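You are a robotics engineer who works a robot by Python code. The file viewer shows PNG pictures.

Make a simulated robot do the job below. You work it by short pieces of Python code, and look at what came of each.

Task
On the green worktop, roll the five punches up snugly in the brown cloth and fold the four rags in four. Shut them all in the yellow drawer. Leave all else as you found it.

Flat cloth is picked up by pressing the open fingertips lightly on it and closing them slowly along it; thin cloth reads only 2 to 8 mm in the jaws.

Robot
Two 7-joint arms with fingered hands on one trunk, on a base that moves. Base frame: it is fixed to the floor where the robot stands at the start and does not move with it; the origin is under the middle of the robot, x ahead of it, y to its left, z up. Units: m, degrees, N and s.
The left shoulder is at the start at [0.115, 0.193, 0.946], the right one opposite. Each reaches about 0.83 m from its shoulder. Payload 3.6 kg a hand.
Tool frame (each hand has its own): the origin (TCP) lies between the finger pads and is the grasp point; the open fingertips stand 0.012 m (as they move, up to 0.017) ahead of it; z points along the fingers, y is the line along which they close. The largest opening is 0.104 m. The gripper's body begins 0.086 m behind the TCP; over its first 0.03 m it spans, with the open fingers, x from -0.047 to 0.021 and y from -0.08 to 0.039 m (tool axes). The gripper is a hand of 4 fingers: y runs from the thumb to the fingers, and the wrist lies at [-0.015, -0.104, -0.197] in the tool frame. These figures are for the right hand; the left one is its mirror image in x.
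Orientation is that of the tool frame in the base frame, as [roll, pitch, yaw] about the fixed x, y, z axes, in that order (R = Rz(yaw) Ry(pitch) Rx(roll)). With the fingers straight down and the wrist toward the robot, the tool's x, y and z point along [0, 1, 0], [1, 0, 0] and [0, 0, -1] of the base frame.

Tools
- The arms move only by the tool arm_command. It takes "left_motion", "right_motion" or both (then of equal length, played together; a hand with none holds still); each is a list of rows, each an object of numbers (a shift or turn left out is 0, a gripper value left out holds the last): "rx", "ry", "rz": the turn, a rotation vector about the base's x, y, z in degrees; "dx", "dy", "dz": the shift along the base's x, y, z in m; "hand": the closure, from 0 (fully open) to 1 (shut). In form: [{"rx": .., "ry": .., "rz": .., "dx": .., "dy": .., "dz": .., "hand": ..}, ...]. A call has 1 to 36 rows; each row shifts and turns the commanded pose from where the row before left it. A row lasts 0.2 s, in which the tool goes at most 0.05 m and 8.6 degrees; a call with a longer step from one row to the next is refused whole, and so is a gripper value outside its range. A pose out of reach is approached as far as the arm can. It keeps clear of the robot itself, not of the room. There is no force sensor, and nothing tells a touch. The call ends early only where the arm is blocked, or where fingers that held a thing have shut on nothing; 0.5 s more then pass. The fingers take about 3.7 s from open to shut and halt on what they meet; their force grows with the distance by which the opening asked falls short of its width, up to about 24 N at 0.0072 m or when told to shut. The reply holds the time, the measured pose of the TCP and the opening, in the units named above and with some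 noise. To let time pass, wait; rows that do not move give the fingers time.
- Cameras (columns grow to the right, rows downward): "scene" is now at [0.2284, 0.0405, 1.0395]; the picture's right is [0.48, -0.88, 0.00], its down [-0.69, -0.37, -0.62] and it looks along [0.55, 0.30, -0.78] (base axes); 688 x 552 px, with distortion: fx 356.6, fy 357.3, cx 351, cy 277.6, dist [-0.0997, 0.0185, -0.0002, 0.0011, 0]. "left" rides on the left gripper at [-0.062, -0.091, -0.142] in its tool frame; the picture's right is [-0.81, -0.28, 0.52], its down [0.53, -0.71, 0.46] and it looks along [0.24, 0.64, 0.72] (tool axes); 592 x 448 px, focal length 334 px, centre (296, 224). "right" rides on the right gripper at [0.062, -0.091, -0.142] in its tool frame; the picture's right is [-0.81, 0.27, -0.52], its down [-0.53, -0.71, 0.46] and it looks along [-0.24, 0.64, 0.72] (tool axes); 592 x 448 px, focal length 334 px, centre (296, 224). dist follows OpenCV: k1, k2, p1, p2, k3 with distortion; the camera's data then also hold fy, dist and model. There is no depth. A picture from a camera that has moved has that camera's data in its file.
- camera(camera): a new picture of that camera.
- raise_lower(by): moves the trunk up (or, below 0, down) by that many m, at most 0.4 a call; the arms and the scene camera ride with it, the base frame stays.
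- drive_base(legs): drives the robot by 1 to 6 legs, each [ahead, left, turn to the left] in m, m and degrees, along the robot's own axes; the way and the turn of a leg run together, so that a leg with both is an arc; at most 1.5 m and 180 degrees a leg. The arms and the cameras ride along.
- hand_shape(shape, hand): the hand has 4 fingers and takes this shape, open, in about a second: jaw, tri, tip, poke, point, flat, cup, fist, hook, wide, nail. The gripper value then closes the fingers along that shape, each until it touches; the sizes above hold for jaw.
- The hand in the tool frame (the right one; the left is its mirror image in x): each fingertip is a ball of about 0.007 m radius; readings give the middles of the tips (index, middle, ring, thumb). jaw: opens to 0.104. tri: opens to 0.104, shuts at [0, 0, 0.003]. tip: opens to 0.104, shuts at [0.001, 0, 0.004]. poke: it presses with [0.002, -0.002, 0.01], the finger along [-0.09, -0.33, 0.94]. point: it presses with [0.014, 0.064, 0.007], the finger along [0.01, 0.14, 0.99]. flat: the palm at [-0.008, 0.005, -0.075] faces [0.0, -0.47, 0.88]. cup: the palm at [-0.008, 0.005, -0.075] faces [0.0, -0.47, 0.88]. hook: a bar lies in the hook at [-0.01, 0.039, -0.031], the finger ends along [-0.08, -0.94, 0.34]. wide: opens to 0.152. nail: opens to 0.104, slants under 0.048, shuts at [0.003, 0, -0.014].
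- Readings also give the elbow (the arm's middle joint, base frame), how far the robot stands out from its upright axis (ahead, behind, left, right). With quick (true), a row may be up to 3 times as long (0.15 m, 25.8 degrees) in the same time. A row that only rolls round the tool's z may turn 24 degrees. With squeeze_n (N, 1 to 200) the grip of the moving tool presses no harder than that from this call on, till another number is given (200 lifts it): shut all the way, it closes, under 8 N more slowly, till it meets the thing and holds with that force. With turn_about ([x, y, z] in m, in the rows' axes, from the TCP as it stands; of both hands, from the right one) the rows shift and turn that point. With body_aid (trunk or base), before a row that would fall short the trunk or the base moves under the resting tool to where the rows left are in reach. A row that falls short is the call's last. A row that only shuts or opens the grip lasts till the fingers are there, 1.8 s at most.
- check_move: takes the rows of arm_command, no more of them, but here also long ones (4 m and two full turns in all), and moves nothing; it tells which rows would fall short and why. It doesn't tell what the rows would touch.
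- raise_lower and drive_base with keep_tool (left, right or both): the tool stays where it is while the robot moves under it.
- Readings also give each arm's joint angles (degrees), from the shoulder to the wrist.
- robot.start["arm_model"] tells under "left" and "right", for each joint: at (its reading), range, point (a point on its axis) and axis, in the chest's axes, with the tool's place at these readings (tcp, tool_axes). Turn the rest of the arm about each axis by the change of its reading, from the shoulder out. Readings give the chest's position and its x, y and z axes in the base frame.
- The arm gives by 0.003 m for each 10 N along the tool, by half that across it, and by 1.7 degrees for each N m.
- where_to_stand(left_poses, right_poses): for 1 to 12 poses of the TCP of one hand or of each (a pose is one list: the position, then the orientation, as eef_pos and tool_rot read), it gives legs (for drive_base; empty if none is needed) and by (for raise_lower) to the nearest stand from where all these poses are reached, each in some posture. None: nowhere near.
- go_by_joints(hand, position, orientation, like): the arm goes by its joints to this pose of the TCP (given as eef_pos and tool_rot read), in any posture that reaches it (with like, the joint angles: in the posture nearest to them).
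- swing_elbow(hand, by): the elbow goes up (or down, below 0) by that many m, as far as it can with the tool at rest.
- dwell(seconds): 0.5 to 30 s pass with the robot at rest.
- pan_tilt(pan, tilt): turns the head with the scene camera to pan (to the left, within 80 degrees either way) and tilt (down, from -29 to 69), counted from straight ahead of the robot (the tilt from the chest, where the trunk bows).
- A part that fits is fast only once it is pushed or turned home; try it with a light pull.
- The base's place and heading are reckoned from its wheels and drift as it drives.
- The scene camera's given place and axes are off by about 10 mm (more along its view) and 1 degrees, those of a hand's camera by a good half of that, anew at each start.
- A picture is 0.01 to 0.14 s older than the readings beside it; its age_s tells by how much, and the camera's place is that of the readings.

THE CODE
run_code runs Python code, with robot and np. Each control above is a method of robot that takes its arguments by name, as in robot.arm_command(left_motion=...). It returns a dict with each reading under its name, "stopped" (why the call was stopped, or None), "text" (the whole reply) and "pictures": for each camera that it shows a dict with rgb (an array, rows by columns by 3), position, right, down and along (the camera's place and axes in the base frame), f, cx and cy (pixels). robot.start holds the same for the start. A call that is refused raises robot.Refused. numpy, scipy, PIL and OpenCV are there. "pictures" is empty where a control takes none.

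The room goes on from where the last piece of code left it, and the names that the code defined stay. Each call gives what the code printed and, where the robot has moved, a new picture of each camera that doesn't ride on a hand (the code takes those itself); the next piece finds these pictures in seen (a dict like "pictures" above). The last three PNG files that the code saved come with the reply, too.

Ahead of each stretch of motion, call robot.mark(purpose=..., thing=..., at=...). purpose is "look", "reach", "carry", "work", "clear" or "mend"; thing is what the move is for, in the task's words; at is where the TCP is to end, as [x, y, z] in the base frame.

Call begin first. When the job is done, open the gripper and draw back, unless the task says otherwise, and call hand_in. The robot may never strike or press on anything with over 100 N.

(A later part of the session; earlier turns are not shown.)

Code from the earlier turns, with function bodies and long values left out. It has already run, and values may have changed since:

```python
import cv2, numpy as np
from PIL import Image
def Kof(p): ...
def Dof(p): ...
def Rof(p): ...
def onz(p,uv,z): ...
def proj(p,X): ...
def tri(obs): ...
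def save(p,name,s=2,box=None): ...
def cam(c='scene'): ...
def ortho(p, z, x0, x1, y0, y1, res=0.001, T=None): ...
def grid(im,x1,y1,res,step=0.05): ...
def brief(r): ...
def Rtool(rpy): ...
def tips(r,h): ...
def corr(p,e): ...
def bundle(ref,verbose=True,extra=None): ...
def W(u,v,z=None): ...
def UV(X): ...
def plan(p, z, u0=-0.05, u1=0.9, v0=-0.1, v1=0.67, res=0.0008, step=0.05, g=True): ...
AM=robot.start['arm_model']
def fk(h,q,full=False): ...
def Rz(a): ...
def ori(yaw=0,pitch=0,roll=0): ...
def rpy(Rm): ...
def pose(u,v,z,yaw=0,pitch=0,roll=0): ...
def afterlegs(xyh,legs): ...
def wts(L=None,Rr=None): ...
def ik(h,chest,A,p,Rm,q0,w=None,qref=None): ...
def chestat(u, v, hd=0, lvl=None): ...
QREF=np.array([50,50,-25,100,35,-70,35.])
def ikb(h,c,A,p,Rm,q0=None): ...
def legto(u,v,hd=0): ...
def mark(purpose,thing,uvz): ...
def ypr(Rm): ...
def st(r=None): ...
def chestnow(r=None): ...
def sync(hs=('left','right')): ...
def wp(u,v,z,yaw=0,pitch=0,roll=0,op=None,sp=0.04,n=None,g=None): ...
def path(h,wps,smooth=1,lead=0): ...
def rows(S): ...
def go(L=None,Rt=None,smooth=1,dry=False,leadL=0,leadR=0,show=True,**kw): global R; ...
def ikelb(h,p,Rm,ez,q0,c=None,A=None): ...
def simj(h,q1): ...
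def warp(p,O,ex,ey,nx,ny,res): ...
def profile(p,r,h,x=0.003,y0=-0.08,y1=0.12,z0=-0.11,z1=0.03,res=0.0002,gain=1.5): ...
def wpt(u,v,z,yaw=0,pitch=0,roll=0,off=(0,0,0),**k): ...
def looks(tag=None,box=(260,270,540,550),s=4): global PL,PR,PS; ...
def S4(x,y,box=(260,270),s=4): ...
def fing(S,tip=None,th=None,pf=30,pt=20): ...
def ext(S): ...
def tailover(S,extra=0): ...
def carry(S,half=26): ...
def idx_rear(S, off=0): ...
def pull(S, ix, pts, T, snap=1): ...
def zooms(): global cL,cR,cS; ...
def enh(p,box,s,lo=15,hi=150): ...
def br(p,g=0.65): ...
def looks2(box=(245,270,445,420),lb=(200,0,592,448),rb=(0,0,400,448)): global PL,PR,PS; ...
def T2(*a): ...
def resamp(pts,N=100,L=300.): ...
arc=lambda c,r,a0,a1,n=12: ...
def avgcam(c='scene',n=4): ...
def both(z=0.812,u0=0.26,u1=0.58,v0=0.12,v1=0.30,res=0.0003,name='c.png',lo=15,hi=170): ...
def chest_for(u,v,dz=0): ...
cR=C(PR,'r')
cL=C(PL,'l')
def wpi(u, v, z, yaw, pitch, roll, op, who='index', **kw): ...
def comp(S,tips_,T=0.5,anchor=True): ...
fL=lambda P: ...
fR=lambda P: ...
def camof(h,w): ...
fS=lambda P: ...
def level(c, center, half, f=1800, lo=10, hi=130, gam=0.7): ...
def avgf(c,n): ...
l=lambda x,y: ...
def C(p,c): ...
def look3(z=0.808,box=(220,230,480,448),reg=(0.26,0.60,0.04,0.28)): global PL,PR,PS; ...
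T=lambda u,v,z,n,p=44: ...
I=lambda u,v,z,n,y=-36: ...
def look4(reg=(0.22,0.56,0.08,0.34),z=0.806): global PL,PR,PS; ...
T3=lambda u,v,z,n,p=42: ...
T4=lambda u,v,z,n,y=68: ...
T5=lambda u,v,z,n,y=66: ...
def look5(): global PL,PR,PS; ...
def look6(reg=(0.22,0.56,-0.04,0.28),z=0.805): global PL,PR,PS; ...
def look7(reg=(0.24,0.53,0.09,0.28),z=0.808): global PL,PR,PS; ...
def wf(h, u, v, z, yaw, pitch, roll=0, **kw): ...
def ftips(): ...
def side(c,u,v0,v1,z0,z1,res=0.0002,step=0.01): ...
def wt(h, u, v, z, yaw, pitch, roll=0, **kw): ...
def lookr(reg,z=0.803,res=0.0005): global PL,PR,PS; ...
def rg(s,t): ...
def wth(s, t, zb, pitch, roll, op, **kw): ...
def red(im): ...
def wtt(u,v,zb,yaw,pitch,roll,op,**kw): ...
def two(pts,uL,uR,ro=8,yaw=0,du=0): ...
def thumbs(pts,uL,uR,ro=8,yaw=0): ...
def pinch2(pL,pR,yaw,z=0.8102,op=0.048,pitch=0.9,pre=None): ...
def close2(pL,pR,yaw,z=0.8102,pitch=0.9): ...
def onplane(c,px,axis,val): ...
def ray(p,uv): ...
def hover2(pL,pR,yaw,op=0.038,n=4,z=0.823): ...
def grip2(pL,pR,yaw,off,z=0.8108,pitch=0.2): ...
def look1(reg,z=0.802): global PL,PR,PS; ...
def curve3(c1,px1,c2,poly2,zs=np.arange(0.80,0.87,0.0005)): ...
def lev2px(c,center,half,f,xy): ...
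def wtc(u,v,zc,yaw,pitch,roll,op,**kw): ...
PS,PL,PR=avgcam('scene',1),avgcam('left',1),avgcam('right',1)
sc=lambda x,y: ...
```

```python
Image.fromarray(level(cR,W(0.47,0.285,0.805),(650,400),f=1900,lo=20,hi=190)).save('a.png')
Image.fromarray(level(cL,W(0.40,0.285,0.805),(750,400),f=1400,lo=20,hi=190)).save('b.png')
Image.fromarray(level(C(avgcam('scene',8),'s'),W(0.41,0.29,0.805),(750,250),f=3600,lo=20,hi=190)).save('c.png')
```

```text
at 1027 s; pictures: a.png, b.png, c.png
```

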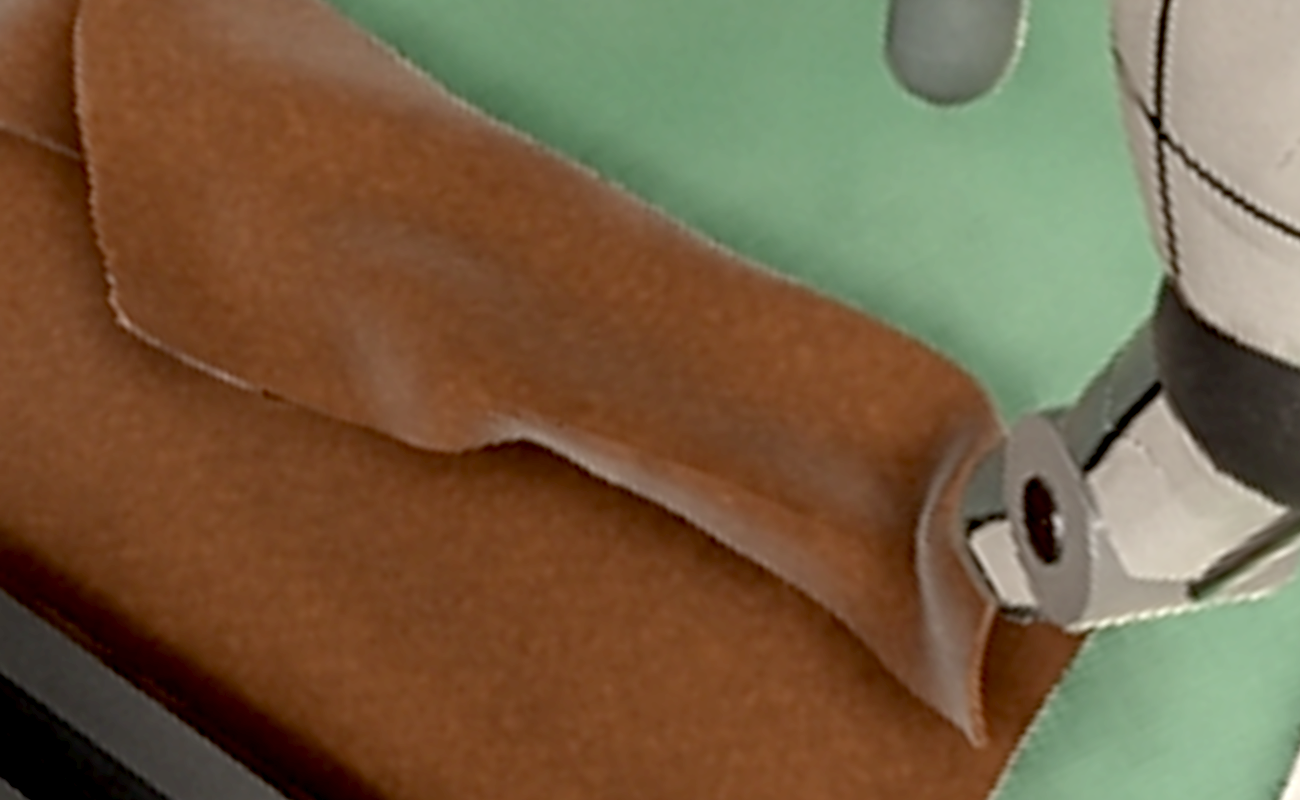

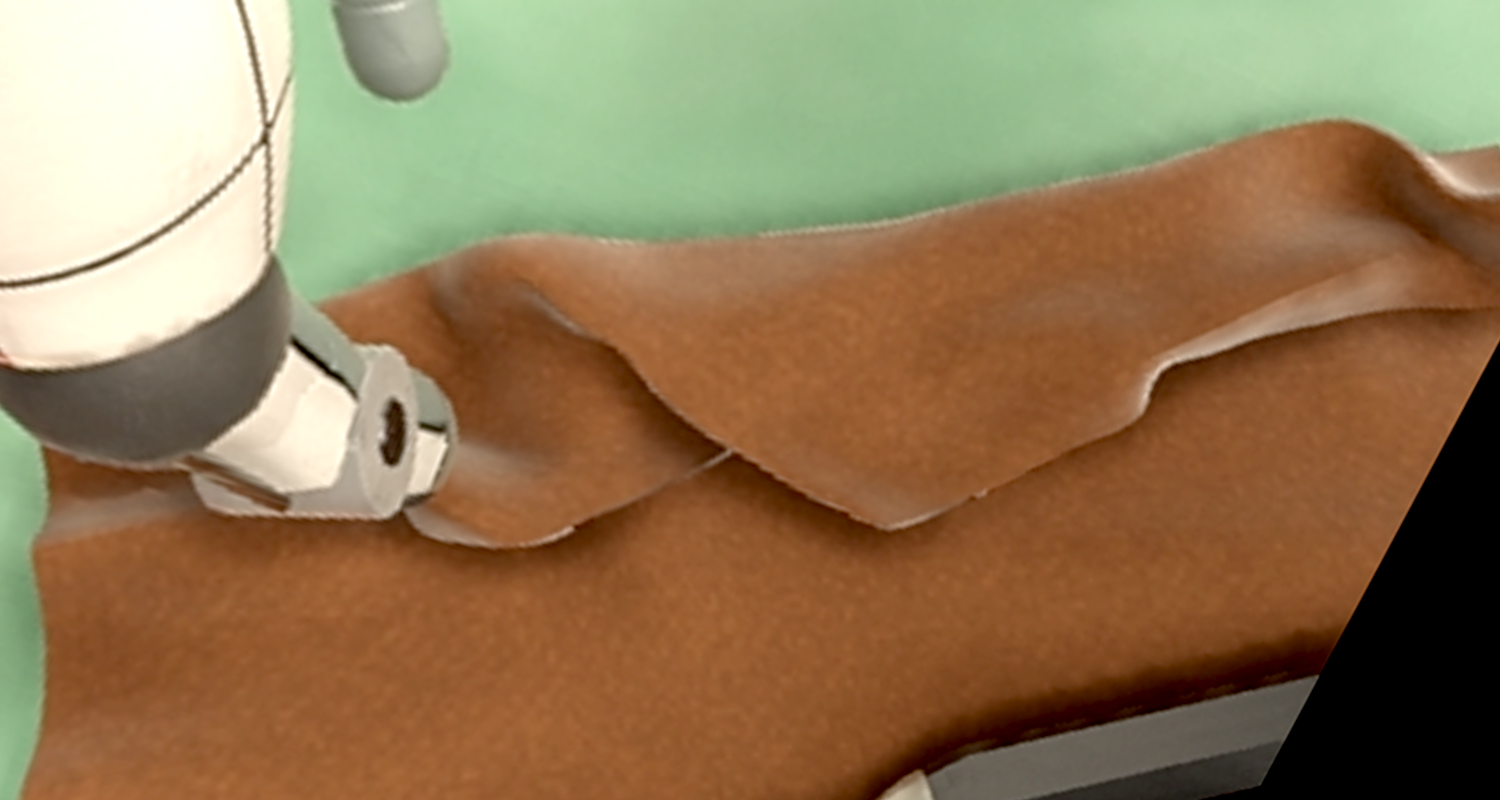

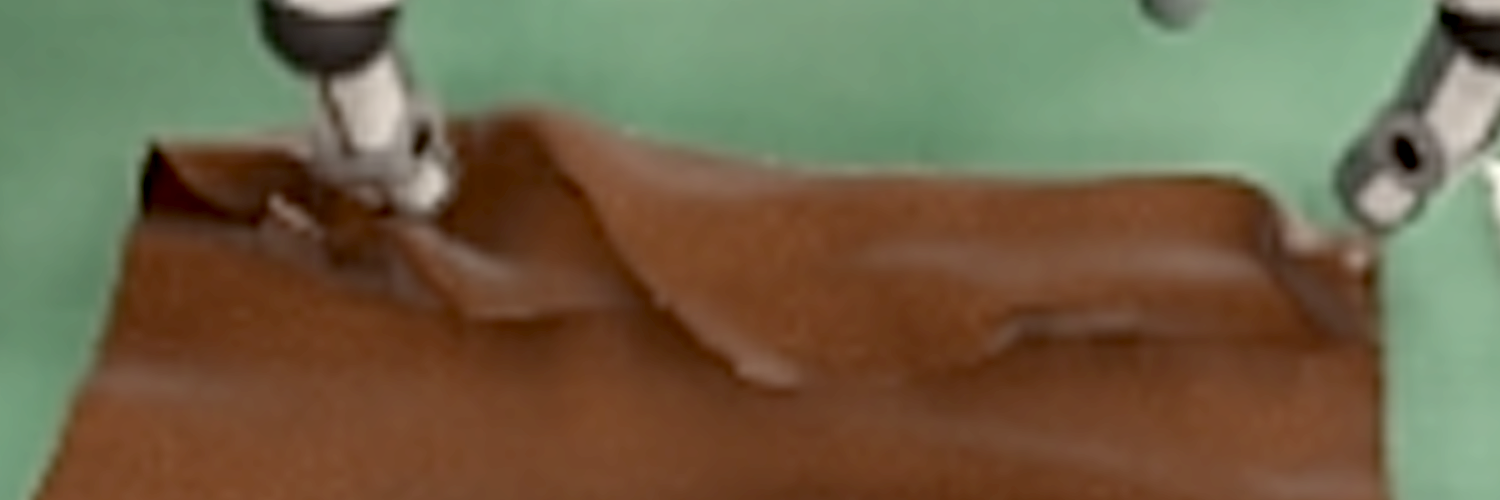

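```python
p0=robot.start['pictures']['scene']
save(p0,'a.png',2)
import os
print(sorted(os.listdir('.'))[:80])
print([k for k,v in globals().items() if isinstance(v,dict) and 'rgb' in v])
```

```text
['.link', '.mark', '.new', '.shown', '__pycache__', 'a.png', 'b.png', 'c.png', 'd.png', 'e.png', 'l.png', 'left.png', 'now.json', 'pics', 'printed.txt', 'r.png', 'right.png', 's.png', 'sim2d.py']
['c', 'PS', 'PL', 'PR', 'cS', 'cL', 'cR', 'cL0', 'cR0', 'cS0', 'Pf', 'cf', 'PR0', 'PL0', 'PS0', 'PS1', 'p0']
at 1027 s; pictures: a.png
```

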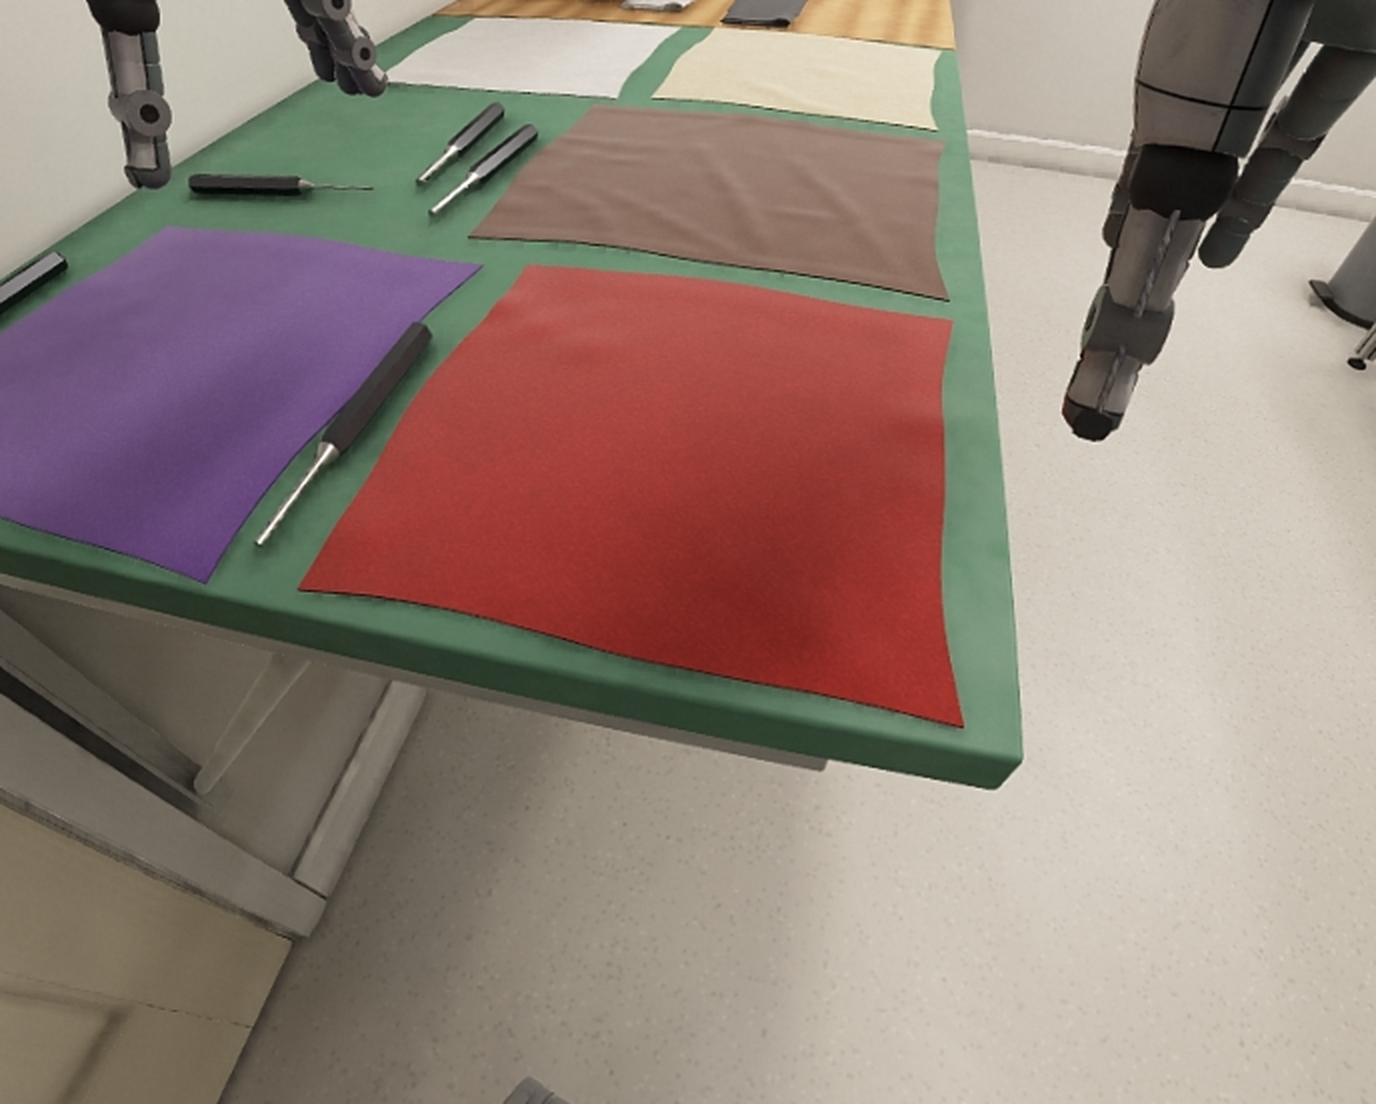

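```python
c0=C(p0,'s')
for nm,pts in dict(brown=[(468,237),(592,106),(942,141),(950,299)],red=[(299,589),(526,266),(952,321),(964,726)]).items():
    X=np.array([UV(onz(c0,np.array(p)/2,0.802)[0]) for p in pts]);print(nm,np.round(X[:,:2],3).tolist(),np.round(np.linalg.norm(X-np.roll(X,-1,0),axis=1),3))
```

```text
brown [[0.277, 0.326], [0.524, 0.325], [0.523, 0.026], [0.273, 0.023]] [0.247 0.3   0.25  0.303]
red [[0.002, 0.271], [0.249, 0.274], [0.25, 0.022], [0.002, 0.019]] [0.247 0.252 0.247 0.252]
at 1027 s; pictures: none, as the robot has not moved
```

```python
tests=[('left',wtt(0.325,0.385,0.803,0,10,8,0.045)),('right',wtt(0.50,0.36,0.803,0,10,-8,0.045)),
('right',wp(0.448,0.155,0.80,168,0,0)),('right',wp(0.448,0.155,0.86,168,0,0)),('right',wp(0.44,0.186,0.80,170,0,0)),('right',wp(0.35,0.245,0.81,-6,0,0)),('right',wp(0.35,0.27,0.81,174,0,0)),('right',wp(0.45,0.17,0.80,-12,0,0)),('right',wp(0.45,0.17,0.85,-12,0,0)),('left',wp(0.45,0.17,0.80,-12,0,0)),('right',wp(0.49,0.335,0.81,-6,0,-8)),('left',wp(0.34,0.355,0.81,-6,0,8)),('right',wp(0.48,0.22,0.83,-6,33,-8)),('right',wp(0.48,0.29,0.90,-6,15,-8))]
for bu,bv in [(0.417,-0.2785),(0.417,-0.235),(0.39,-0.20),(0.34,-0.20)]:
    c_,A_=chest_for(bu,bv);out=[]
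    for h,w in tests:
        best=None
        for q0 in (QREF,np.array([80,30,-75,70,100,-50,-45.]),np.array([90,30,-60,50,150,-60,-60.])):
            q,e,_=ikb(h,c_,A_,w['p'],w['R'],np.clip(q0,np.array(AM[h]['range'])[:,0]+3,np.array(AM[h]['range'])[:,1]-3))
            if best is None or e<best[1]-0.05: best=(q,e)
        out.append(round(best[1],1))
    print(bu,bv,out)
print(AM['right']['range'],QREF)
```

```text
0.417 -0.2785 [np.float64(0.0), np.float64(0.0), np.float64(0.0), np.float64(0.0), np.float64(0.0), np.float64(0.0), np.float64(65.0), np.float64(0.0), np.float64(0.0), np.float64(0.0), np.float64(0.0), np.float64(0.0), np.float64(0.0), np.float64(0.0)]
0.417 -0.235 [np.float64(0.0), np.float64(0.0), np.float64(0.0), np.float64(0.0), np.float64(0.0), np.float64(0.0), np.float64(40.1), np.float64(0.0), np.float64(0.0), np.float64(0.0), np.float64(0.0), np.float64(0.0), np.float64(0.0), np.float64(0.0)]
0.39 -0.2 [np.float64(0.0), np.float64(0.0), np.float64(0.0), np.float64(0.0), np.float64(0.0), np.float64(0.0), np.float64(13.4), np.float64(0.0), np.float64(0.0), np.float64(0.0), np.float64(0.0), np.float64(0.0), np.float64(0.0), np.float64(0.0)]
0.34 -0.2 [np.float64(0.0), np.float64(0.0), np.float64(0.0), np.float64(0.0), np.float64(0.0), np.float64(0.0), np.float64(2.1), np.float64(0.0), np.float64(0.0), np.float64(0.0), np.float64(0.0), np.float64(0.0), np.float64(0.0), np.float64(0.0)]
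[[-66.0, 170.0], [-23.0, 147.0], [-147.0, 147.0], [2.0, 144.0], [-164.0, 164.0], [-115.0, 115.0], [-172.0, 172.0]] [ 50.  50. -25. 100.  35. -70.  35.]
at 1027 s; pictures: none, as the robot has not moved
```

```python
mark('work','brown cloth: unroll the far hem',(0.49,0.33,0.82))
go(L=[wtt(0.328,0.262,0.822,-4,10,8,0.045,n=4),wtt(0.326,0.258,0.8035,-4,10,8,0.045,n=3),wtt(0.326,0.26,0.8032,-4,10,8,0.045,n=1)],
   Rt=[wtt(0.497,0.258,0.826,8,10,-8,0.045,n=4),wtt(0.493,0.254,0.8035,0,10,-8,0.045,n=3),wtt(0.493,0.256,0.8032,0,10,-8,0.045,n=1)],squeeze_n=7)
ftips()
go(L=[wtt(0.328,0.305,0.8032,-4,10,8,0.045,n=5)],Rt=[wtt(0.495,0.298,0.8032,0,10,-8,0.045,n=5)],smooth=0)
ftips()
lookr((0.22,0.6,0.02,0.42),z=0.805)
```

```text
left uvz [0.3287 0.2897 0.8184] ypr [-4.   9.8  8.2] open 0.0447 tip q [ 64.  34. -69.  90.  15. -48.  66.] elb [ 0.07 -0.04  1.05]
right uvz [0.494  0.2846 0.8182] ypr [ 0.1  9.8 -8.1] open 0.0441 tip q [ 65.  34. -73.  92.  11. -53.  75.] elb [ 0.76 -0.03  1.05]
t 1029.4 base [ 0.4173 -0.2784] 0.3 chest [ 0.4149 -0.2507  1.2486]
 err left [ 1.2  1.2 -0.3] tips z [0.8125 0.8544 0.8608 0.8032]
 err right [ 0.6  0.2 -0.5] tips z [0.8124 0.8559 0.8607 0.8036]
left [[0.3307, 0.319, 0.8195], [0.312, 0.2787, 0.8614], [0.2946, 0.2765, 0.8678], [0.3265, 0.2608, 0.8102]]
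right [[0.4936, 0.3143, 0.8194], [0.5091, 0.2741, 0.8629], [0.5264, 0.269, 0.8677], [0.4934, 0.256, 0.8106]]
left uvz [0.3305 0.3344 0.8186] ypr [-4.   9.8  8.2] open 0.0449 tip q [ 68.  28. -69.  77.  20. -43.  60.] elb [ 0.1  -0.01  1.06]
right uvz [0.4965 0.3261 0.8188] ypr [ 0.2  9.8 -8.1] open 0.0441 tip q [ 69.  30. -72.  81.  16. -48.  70.] elb [ 0.74 -0.01  1.06]
t 1031.0 base [ 0.4173 -0.2785] 0.3 chest [ 0.4148 -0.2509  1.2486]
 err left [ 1.   1.  -0.1] tips z [0.8127 0.8546 0.861  0.8034]
 err right [ 1.1 -0.4  0.1] tips z [0.813  0.8565 0.8613 0.804 ]
left [[0.3325, 0.3638, 0.8197], [0.3137, 0.3235, 0.8616], [0.2964, 0.3213, 0.868], [0.3283, 0.3056, 0.8104]]
right [[0.4961, 0.3557, 0.82], [0.5116, 0.3155, 0.8635], [0.5289, 0.3105, 0.8683], [0.4968, 0.2959, 0.811]]
at 1031 s; pictures: scene, a.png, b.png, c.png
```

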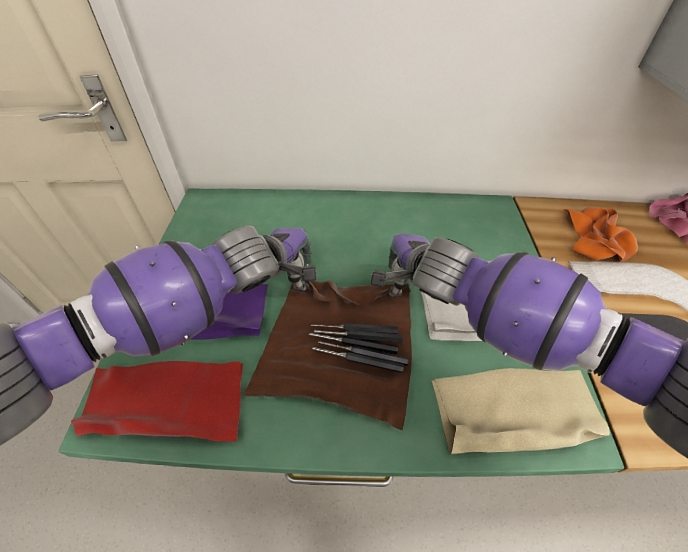

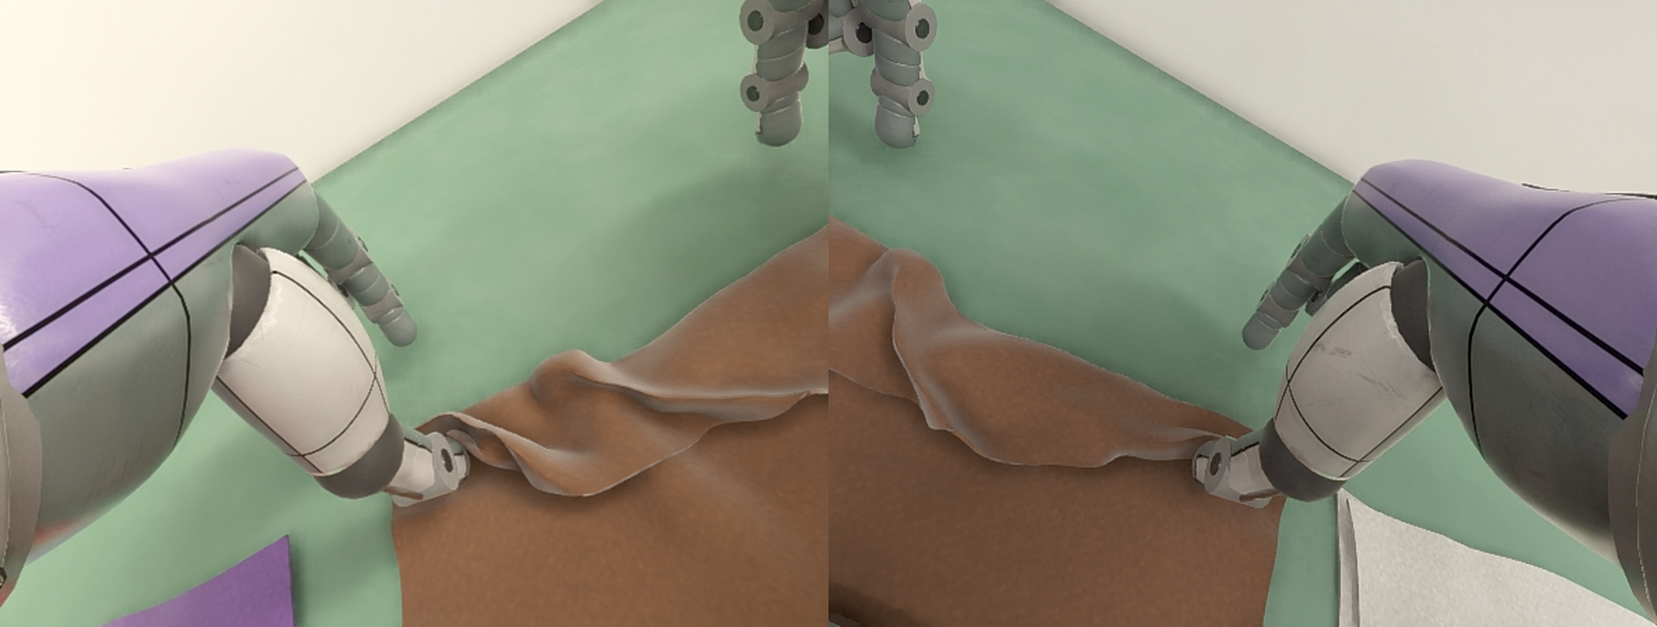

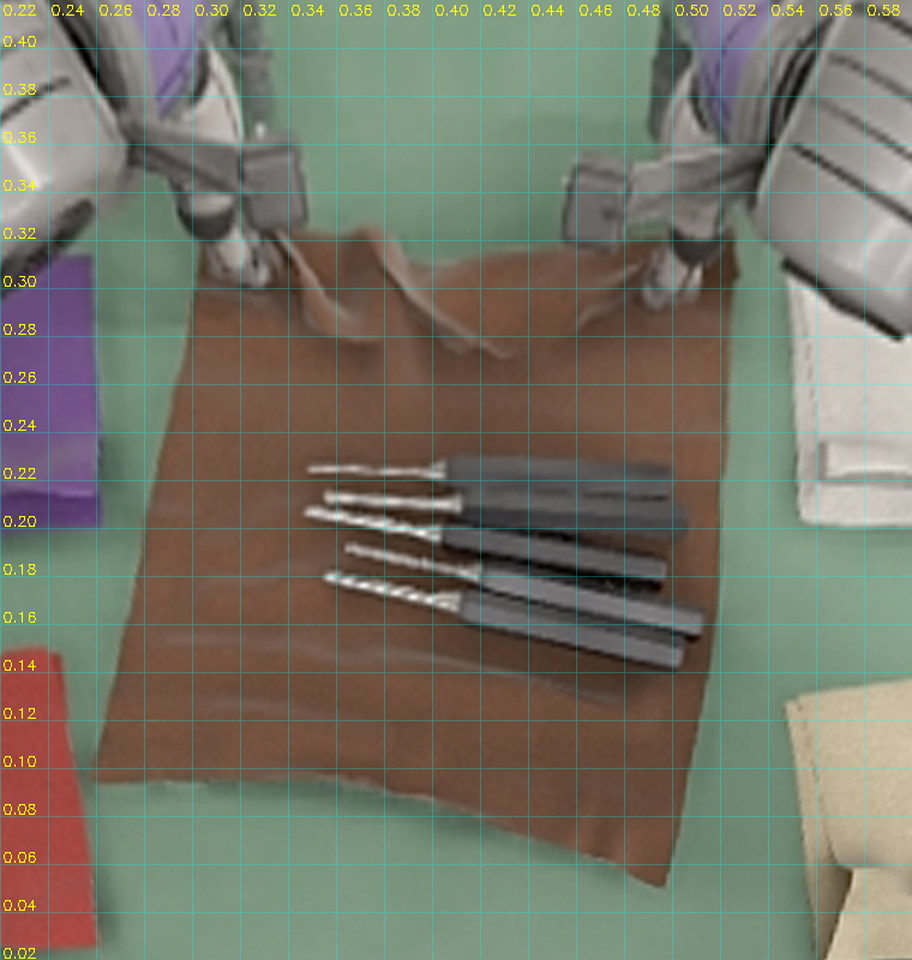

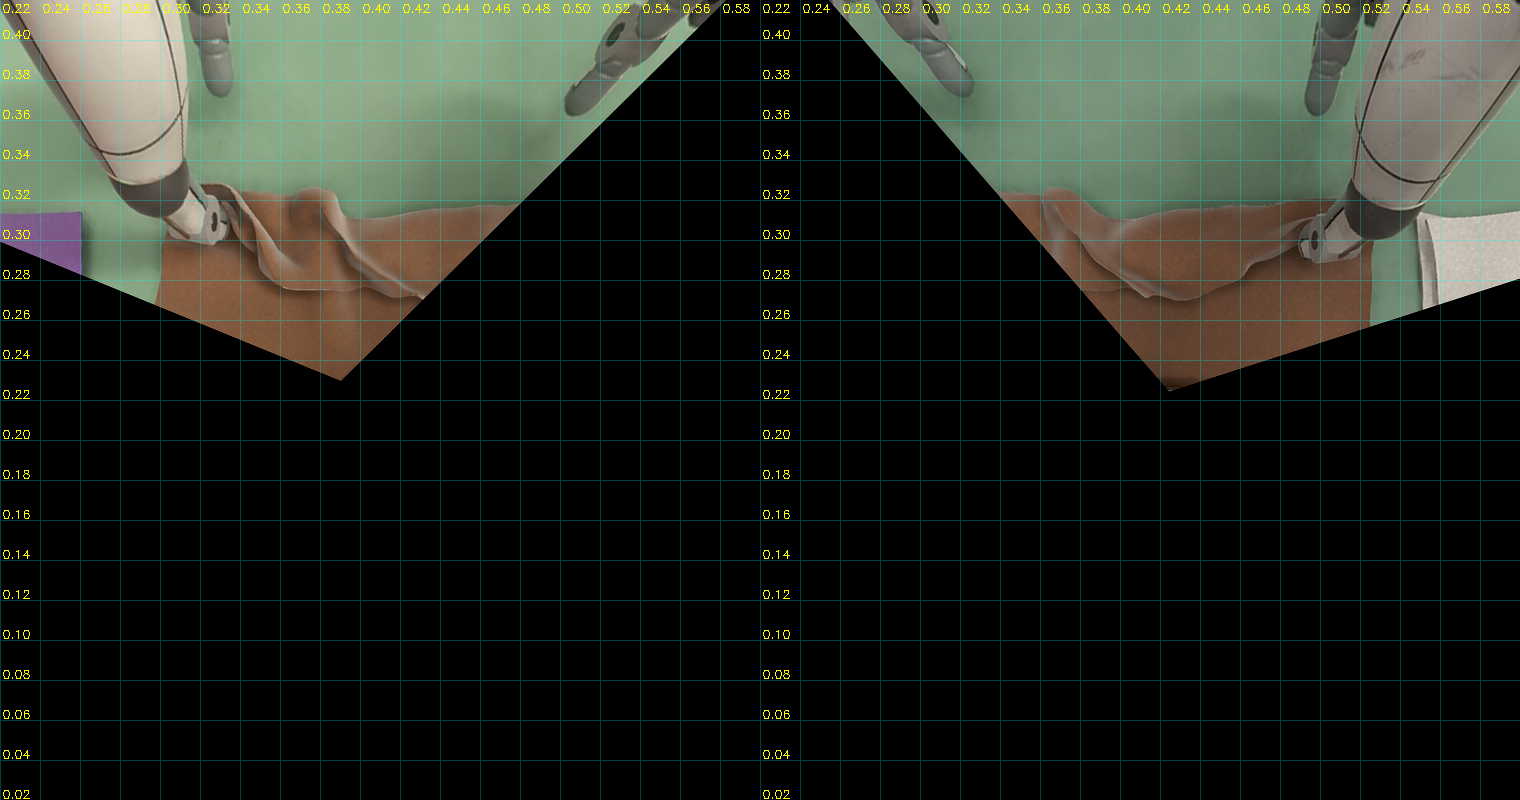

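```python
go(L=[wtt(0.327,0.385,0.8032,-4,10,8,0.045,n=7)],Rt=[wtt(0.508,0.352,0.8032,0,10,-8,0.045,n=7)],smooth=0)
ftips()
lookr((0.22,0.6,0.02,0.46),z=0.805)
```

```text
left uvz [0.3293 0.4145 0.8181] ypr [-4.   9.8  8.2] open 0.0452 tip q [ 78.  15. -73.  45.  38. -30.  44.] elb [0.17 0.03 1.08]
right uvz [0.5097 0.3801 0.8189] ypr [ 0.2  9.8 -8.1] open 0.0441 tip q [ 74.  24. -72.  64.  24. -39.  61.] elb [0.71 0.01 1.07]
t 1032.9 base [ 0.4173 -0.2785] 0.3 chest [ 0.4148 -0.251   1.2491]
 err left [ 0.8  1.1 -0.6] tips z [0.8122 0.8541 0.8605 0.8023]
 err right [ 1.3 -0.3  0.2] tips z [0.8131 0.8566 0.8614 0.8041]
left [[0.3313, 0.4439, 0.8192], [0.3126, 0.4036, 0.8611], [0.2952, 0.4014, 0.8675], [0.3279, 0.3846, 0.8093]]
right [[0.5093, 0.4098, 0.8201], [0.5248, 0.3696, 0.8636], [0.5421, 0.3646, 0.8684], [0.51, 0.35, 0.8111]]
at 1033 s; pictures: scene, a.png, b.png, c.png
```

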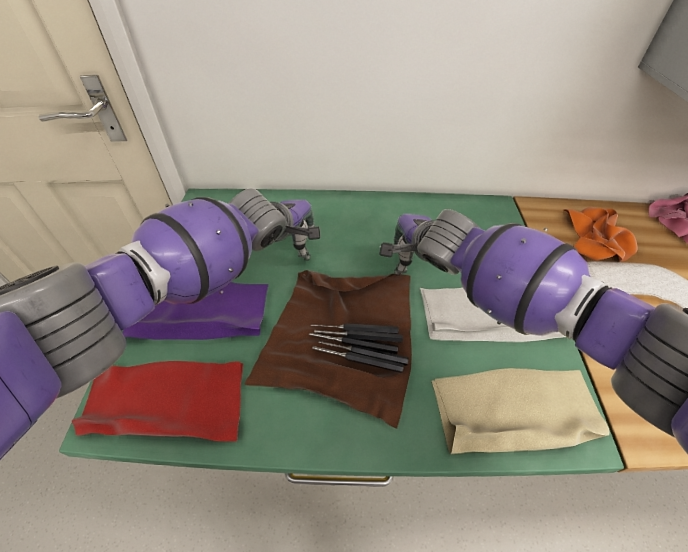

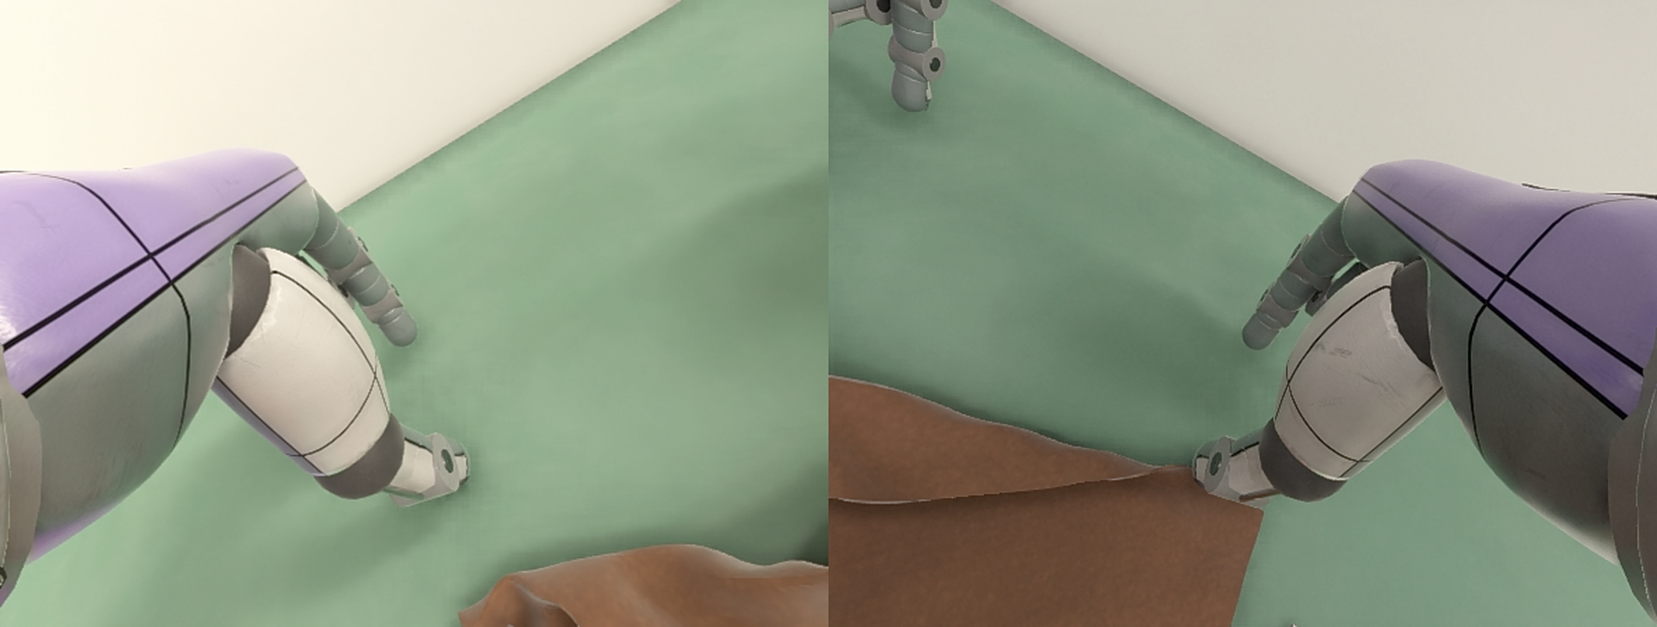

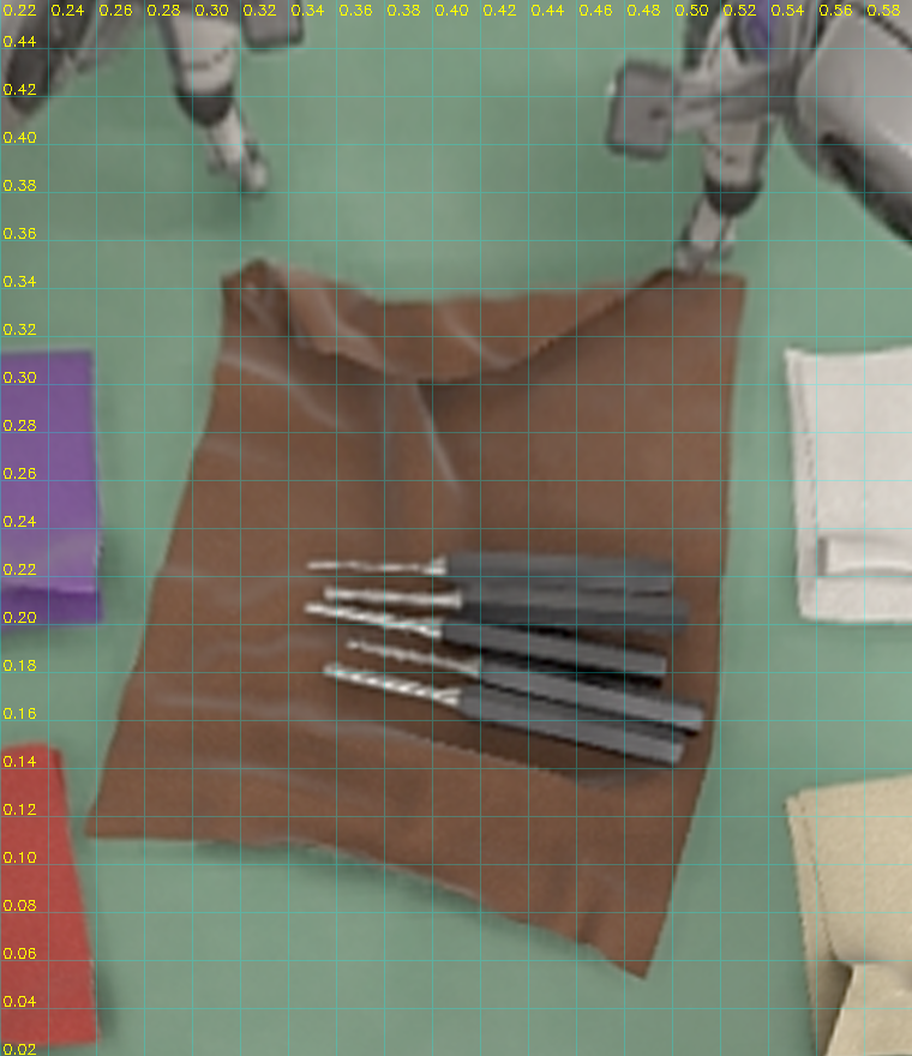

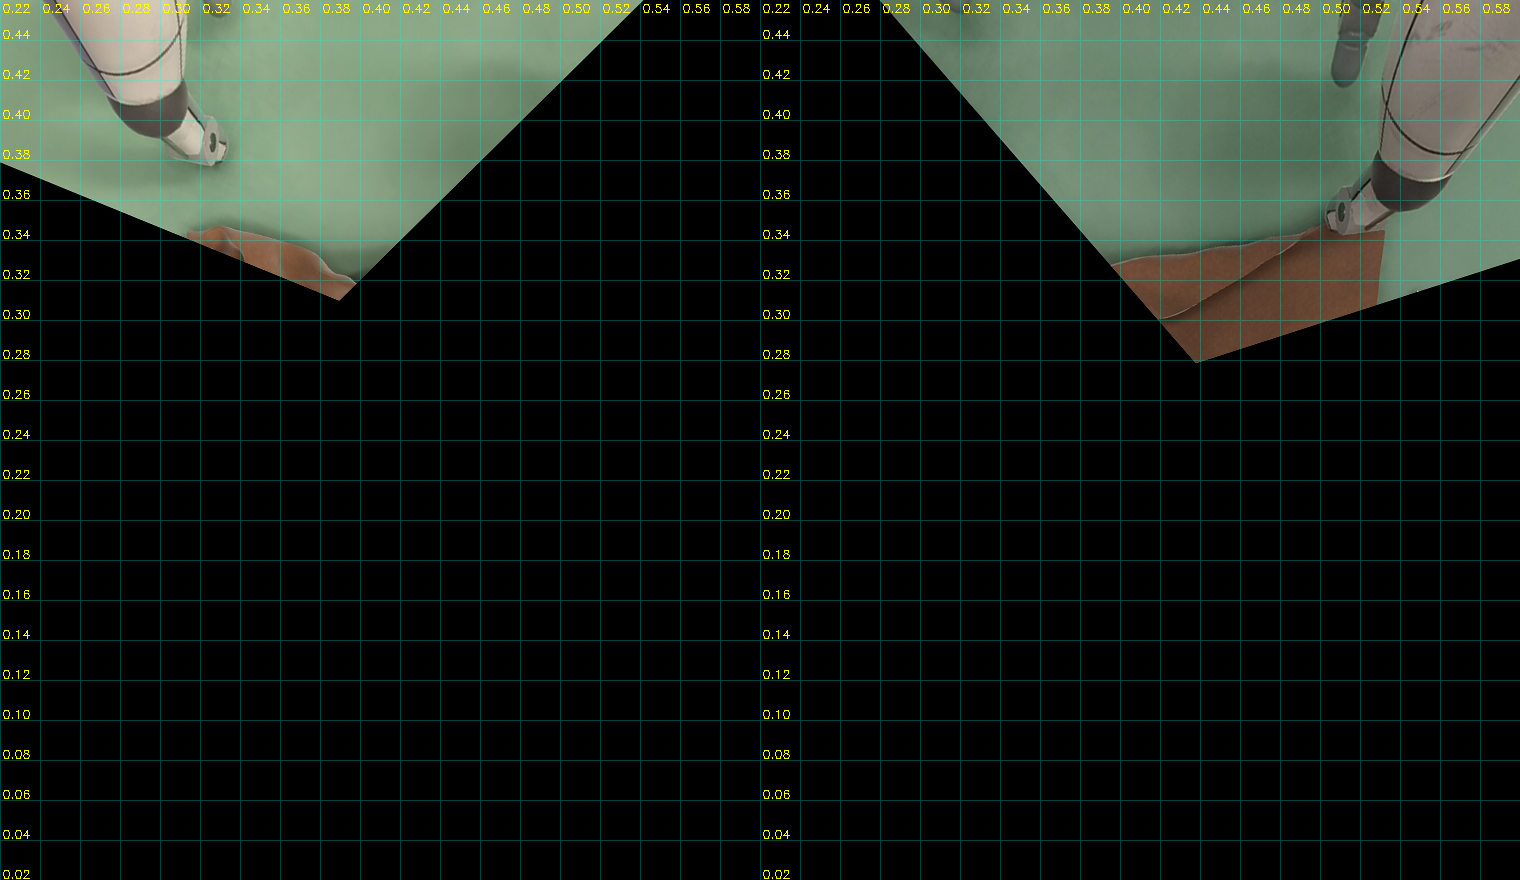

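```python
mark('reach','brown cloth: curled far hem',(0.365,0.31,0.85))
go(L=[wp(0.335,0.40,0.85,-4,10,8,n=2),wp(0.362,0.305,0.862,-2,10,8,op=0.05,n=4)],Rt=[wp(0.51,0.37,0.845,10,8,-8,n=2),wp(0.52,0.27,0.86,55,0,-4,op=0.04,n=6)])
lookr((0.26,0.56,0.2,0.40),z=0.81)
Image.fromarray(level(cR,W(0.37,0.32,0.81),(650,400),f=2200,lo=20,hi=190)).save('b.png')
Image.fromarray(level(cL,W(0.37,0.32,0.81),(650,400),f=1700,lo=20,hi=190)).save('c.png')
```

```text
left uvz [0.3626 0.3057 0.8622] ypr [-2.1 10.   8. ] open 0.0493 tip q [ 70.  29. -70.  90.  17. -56.  68.] elb [ 0.09 -0.01  1.06]
right uvz [0.5214 0.2689 0.8602] ypr [55.1  0.1 -4.3] open 0.0406 tip q [ 85.  40. -84.  79.  91. -42. -23.] elb [0.78 0.01 1.14]
t 1035.1 base [ 0.4173 -0.2785] 0.3 chest [ 0.4149 -0.2512  1.2493]
 err left [0.6 0.7 0.2] tips z [0.8572 0.8983 0.9046 0.8463]
 err right [ 1.4 -1.1  0.2] tips z [0.8495 0.8999 0.9067 0.8508]
at 1035 s; pictures: scene, a.png, b.png, c.png
```

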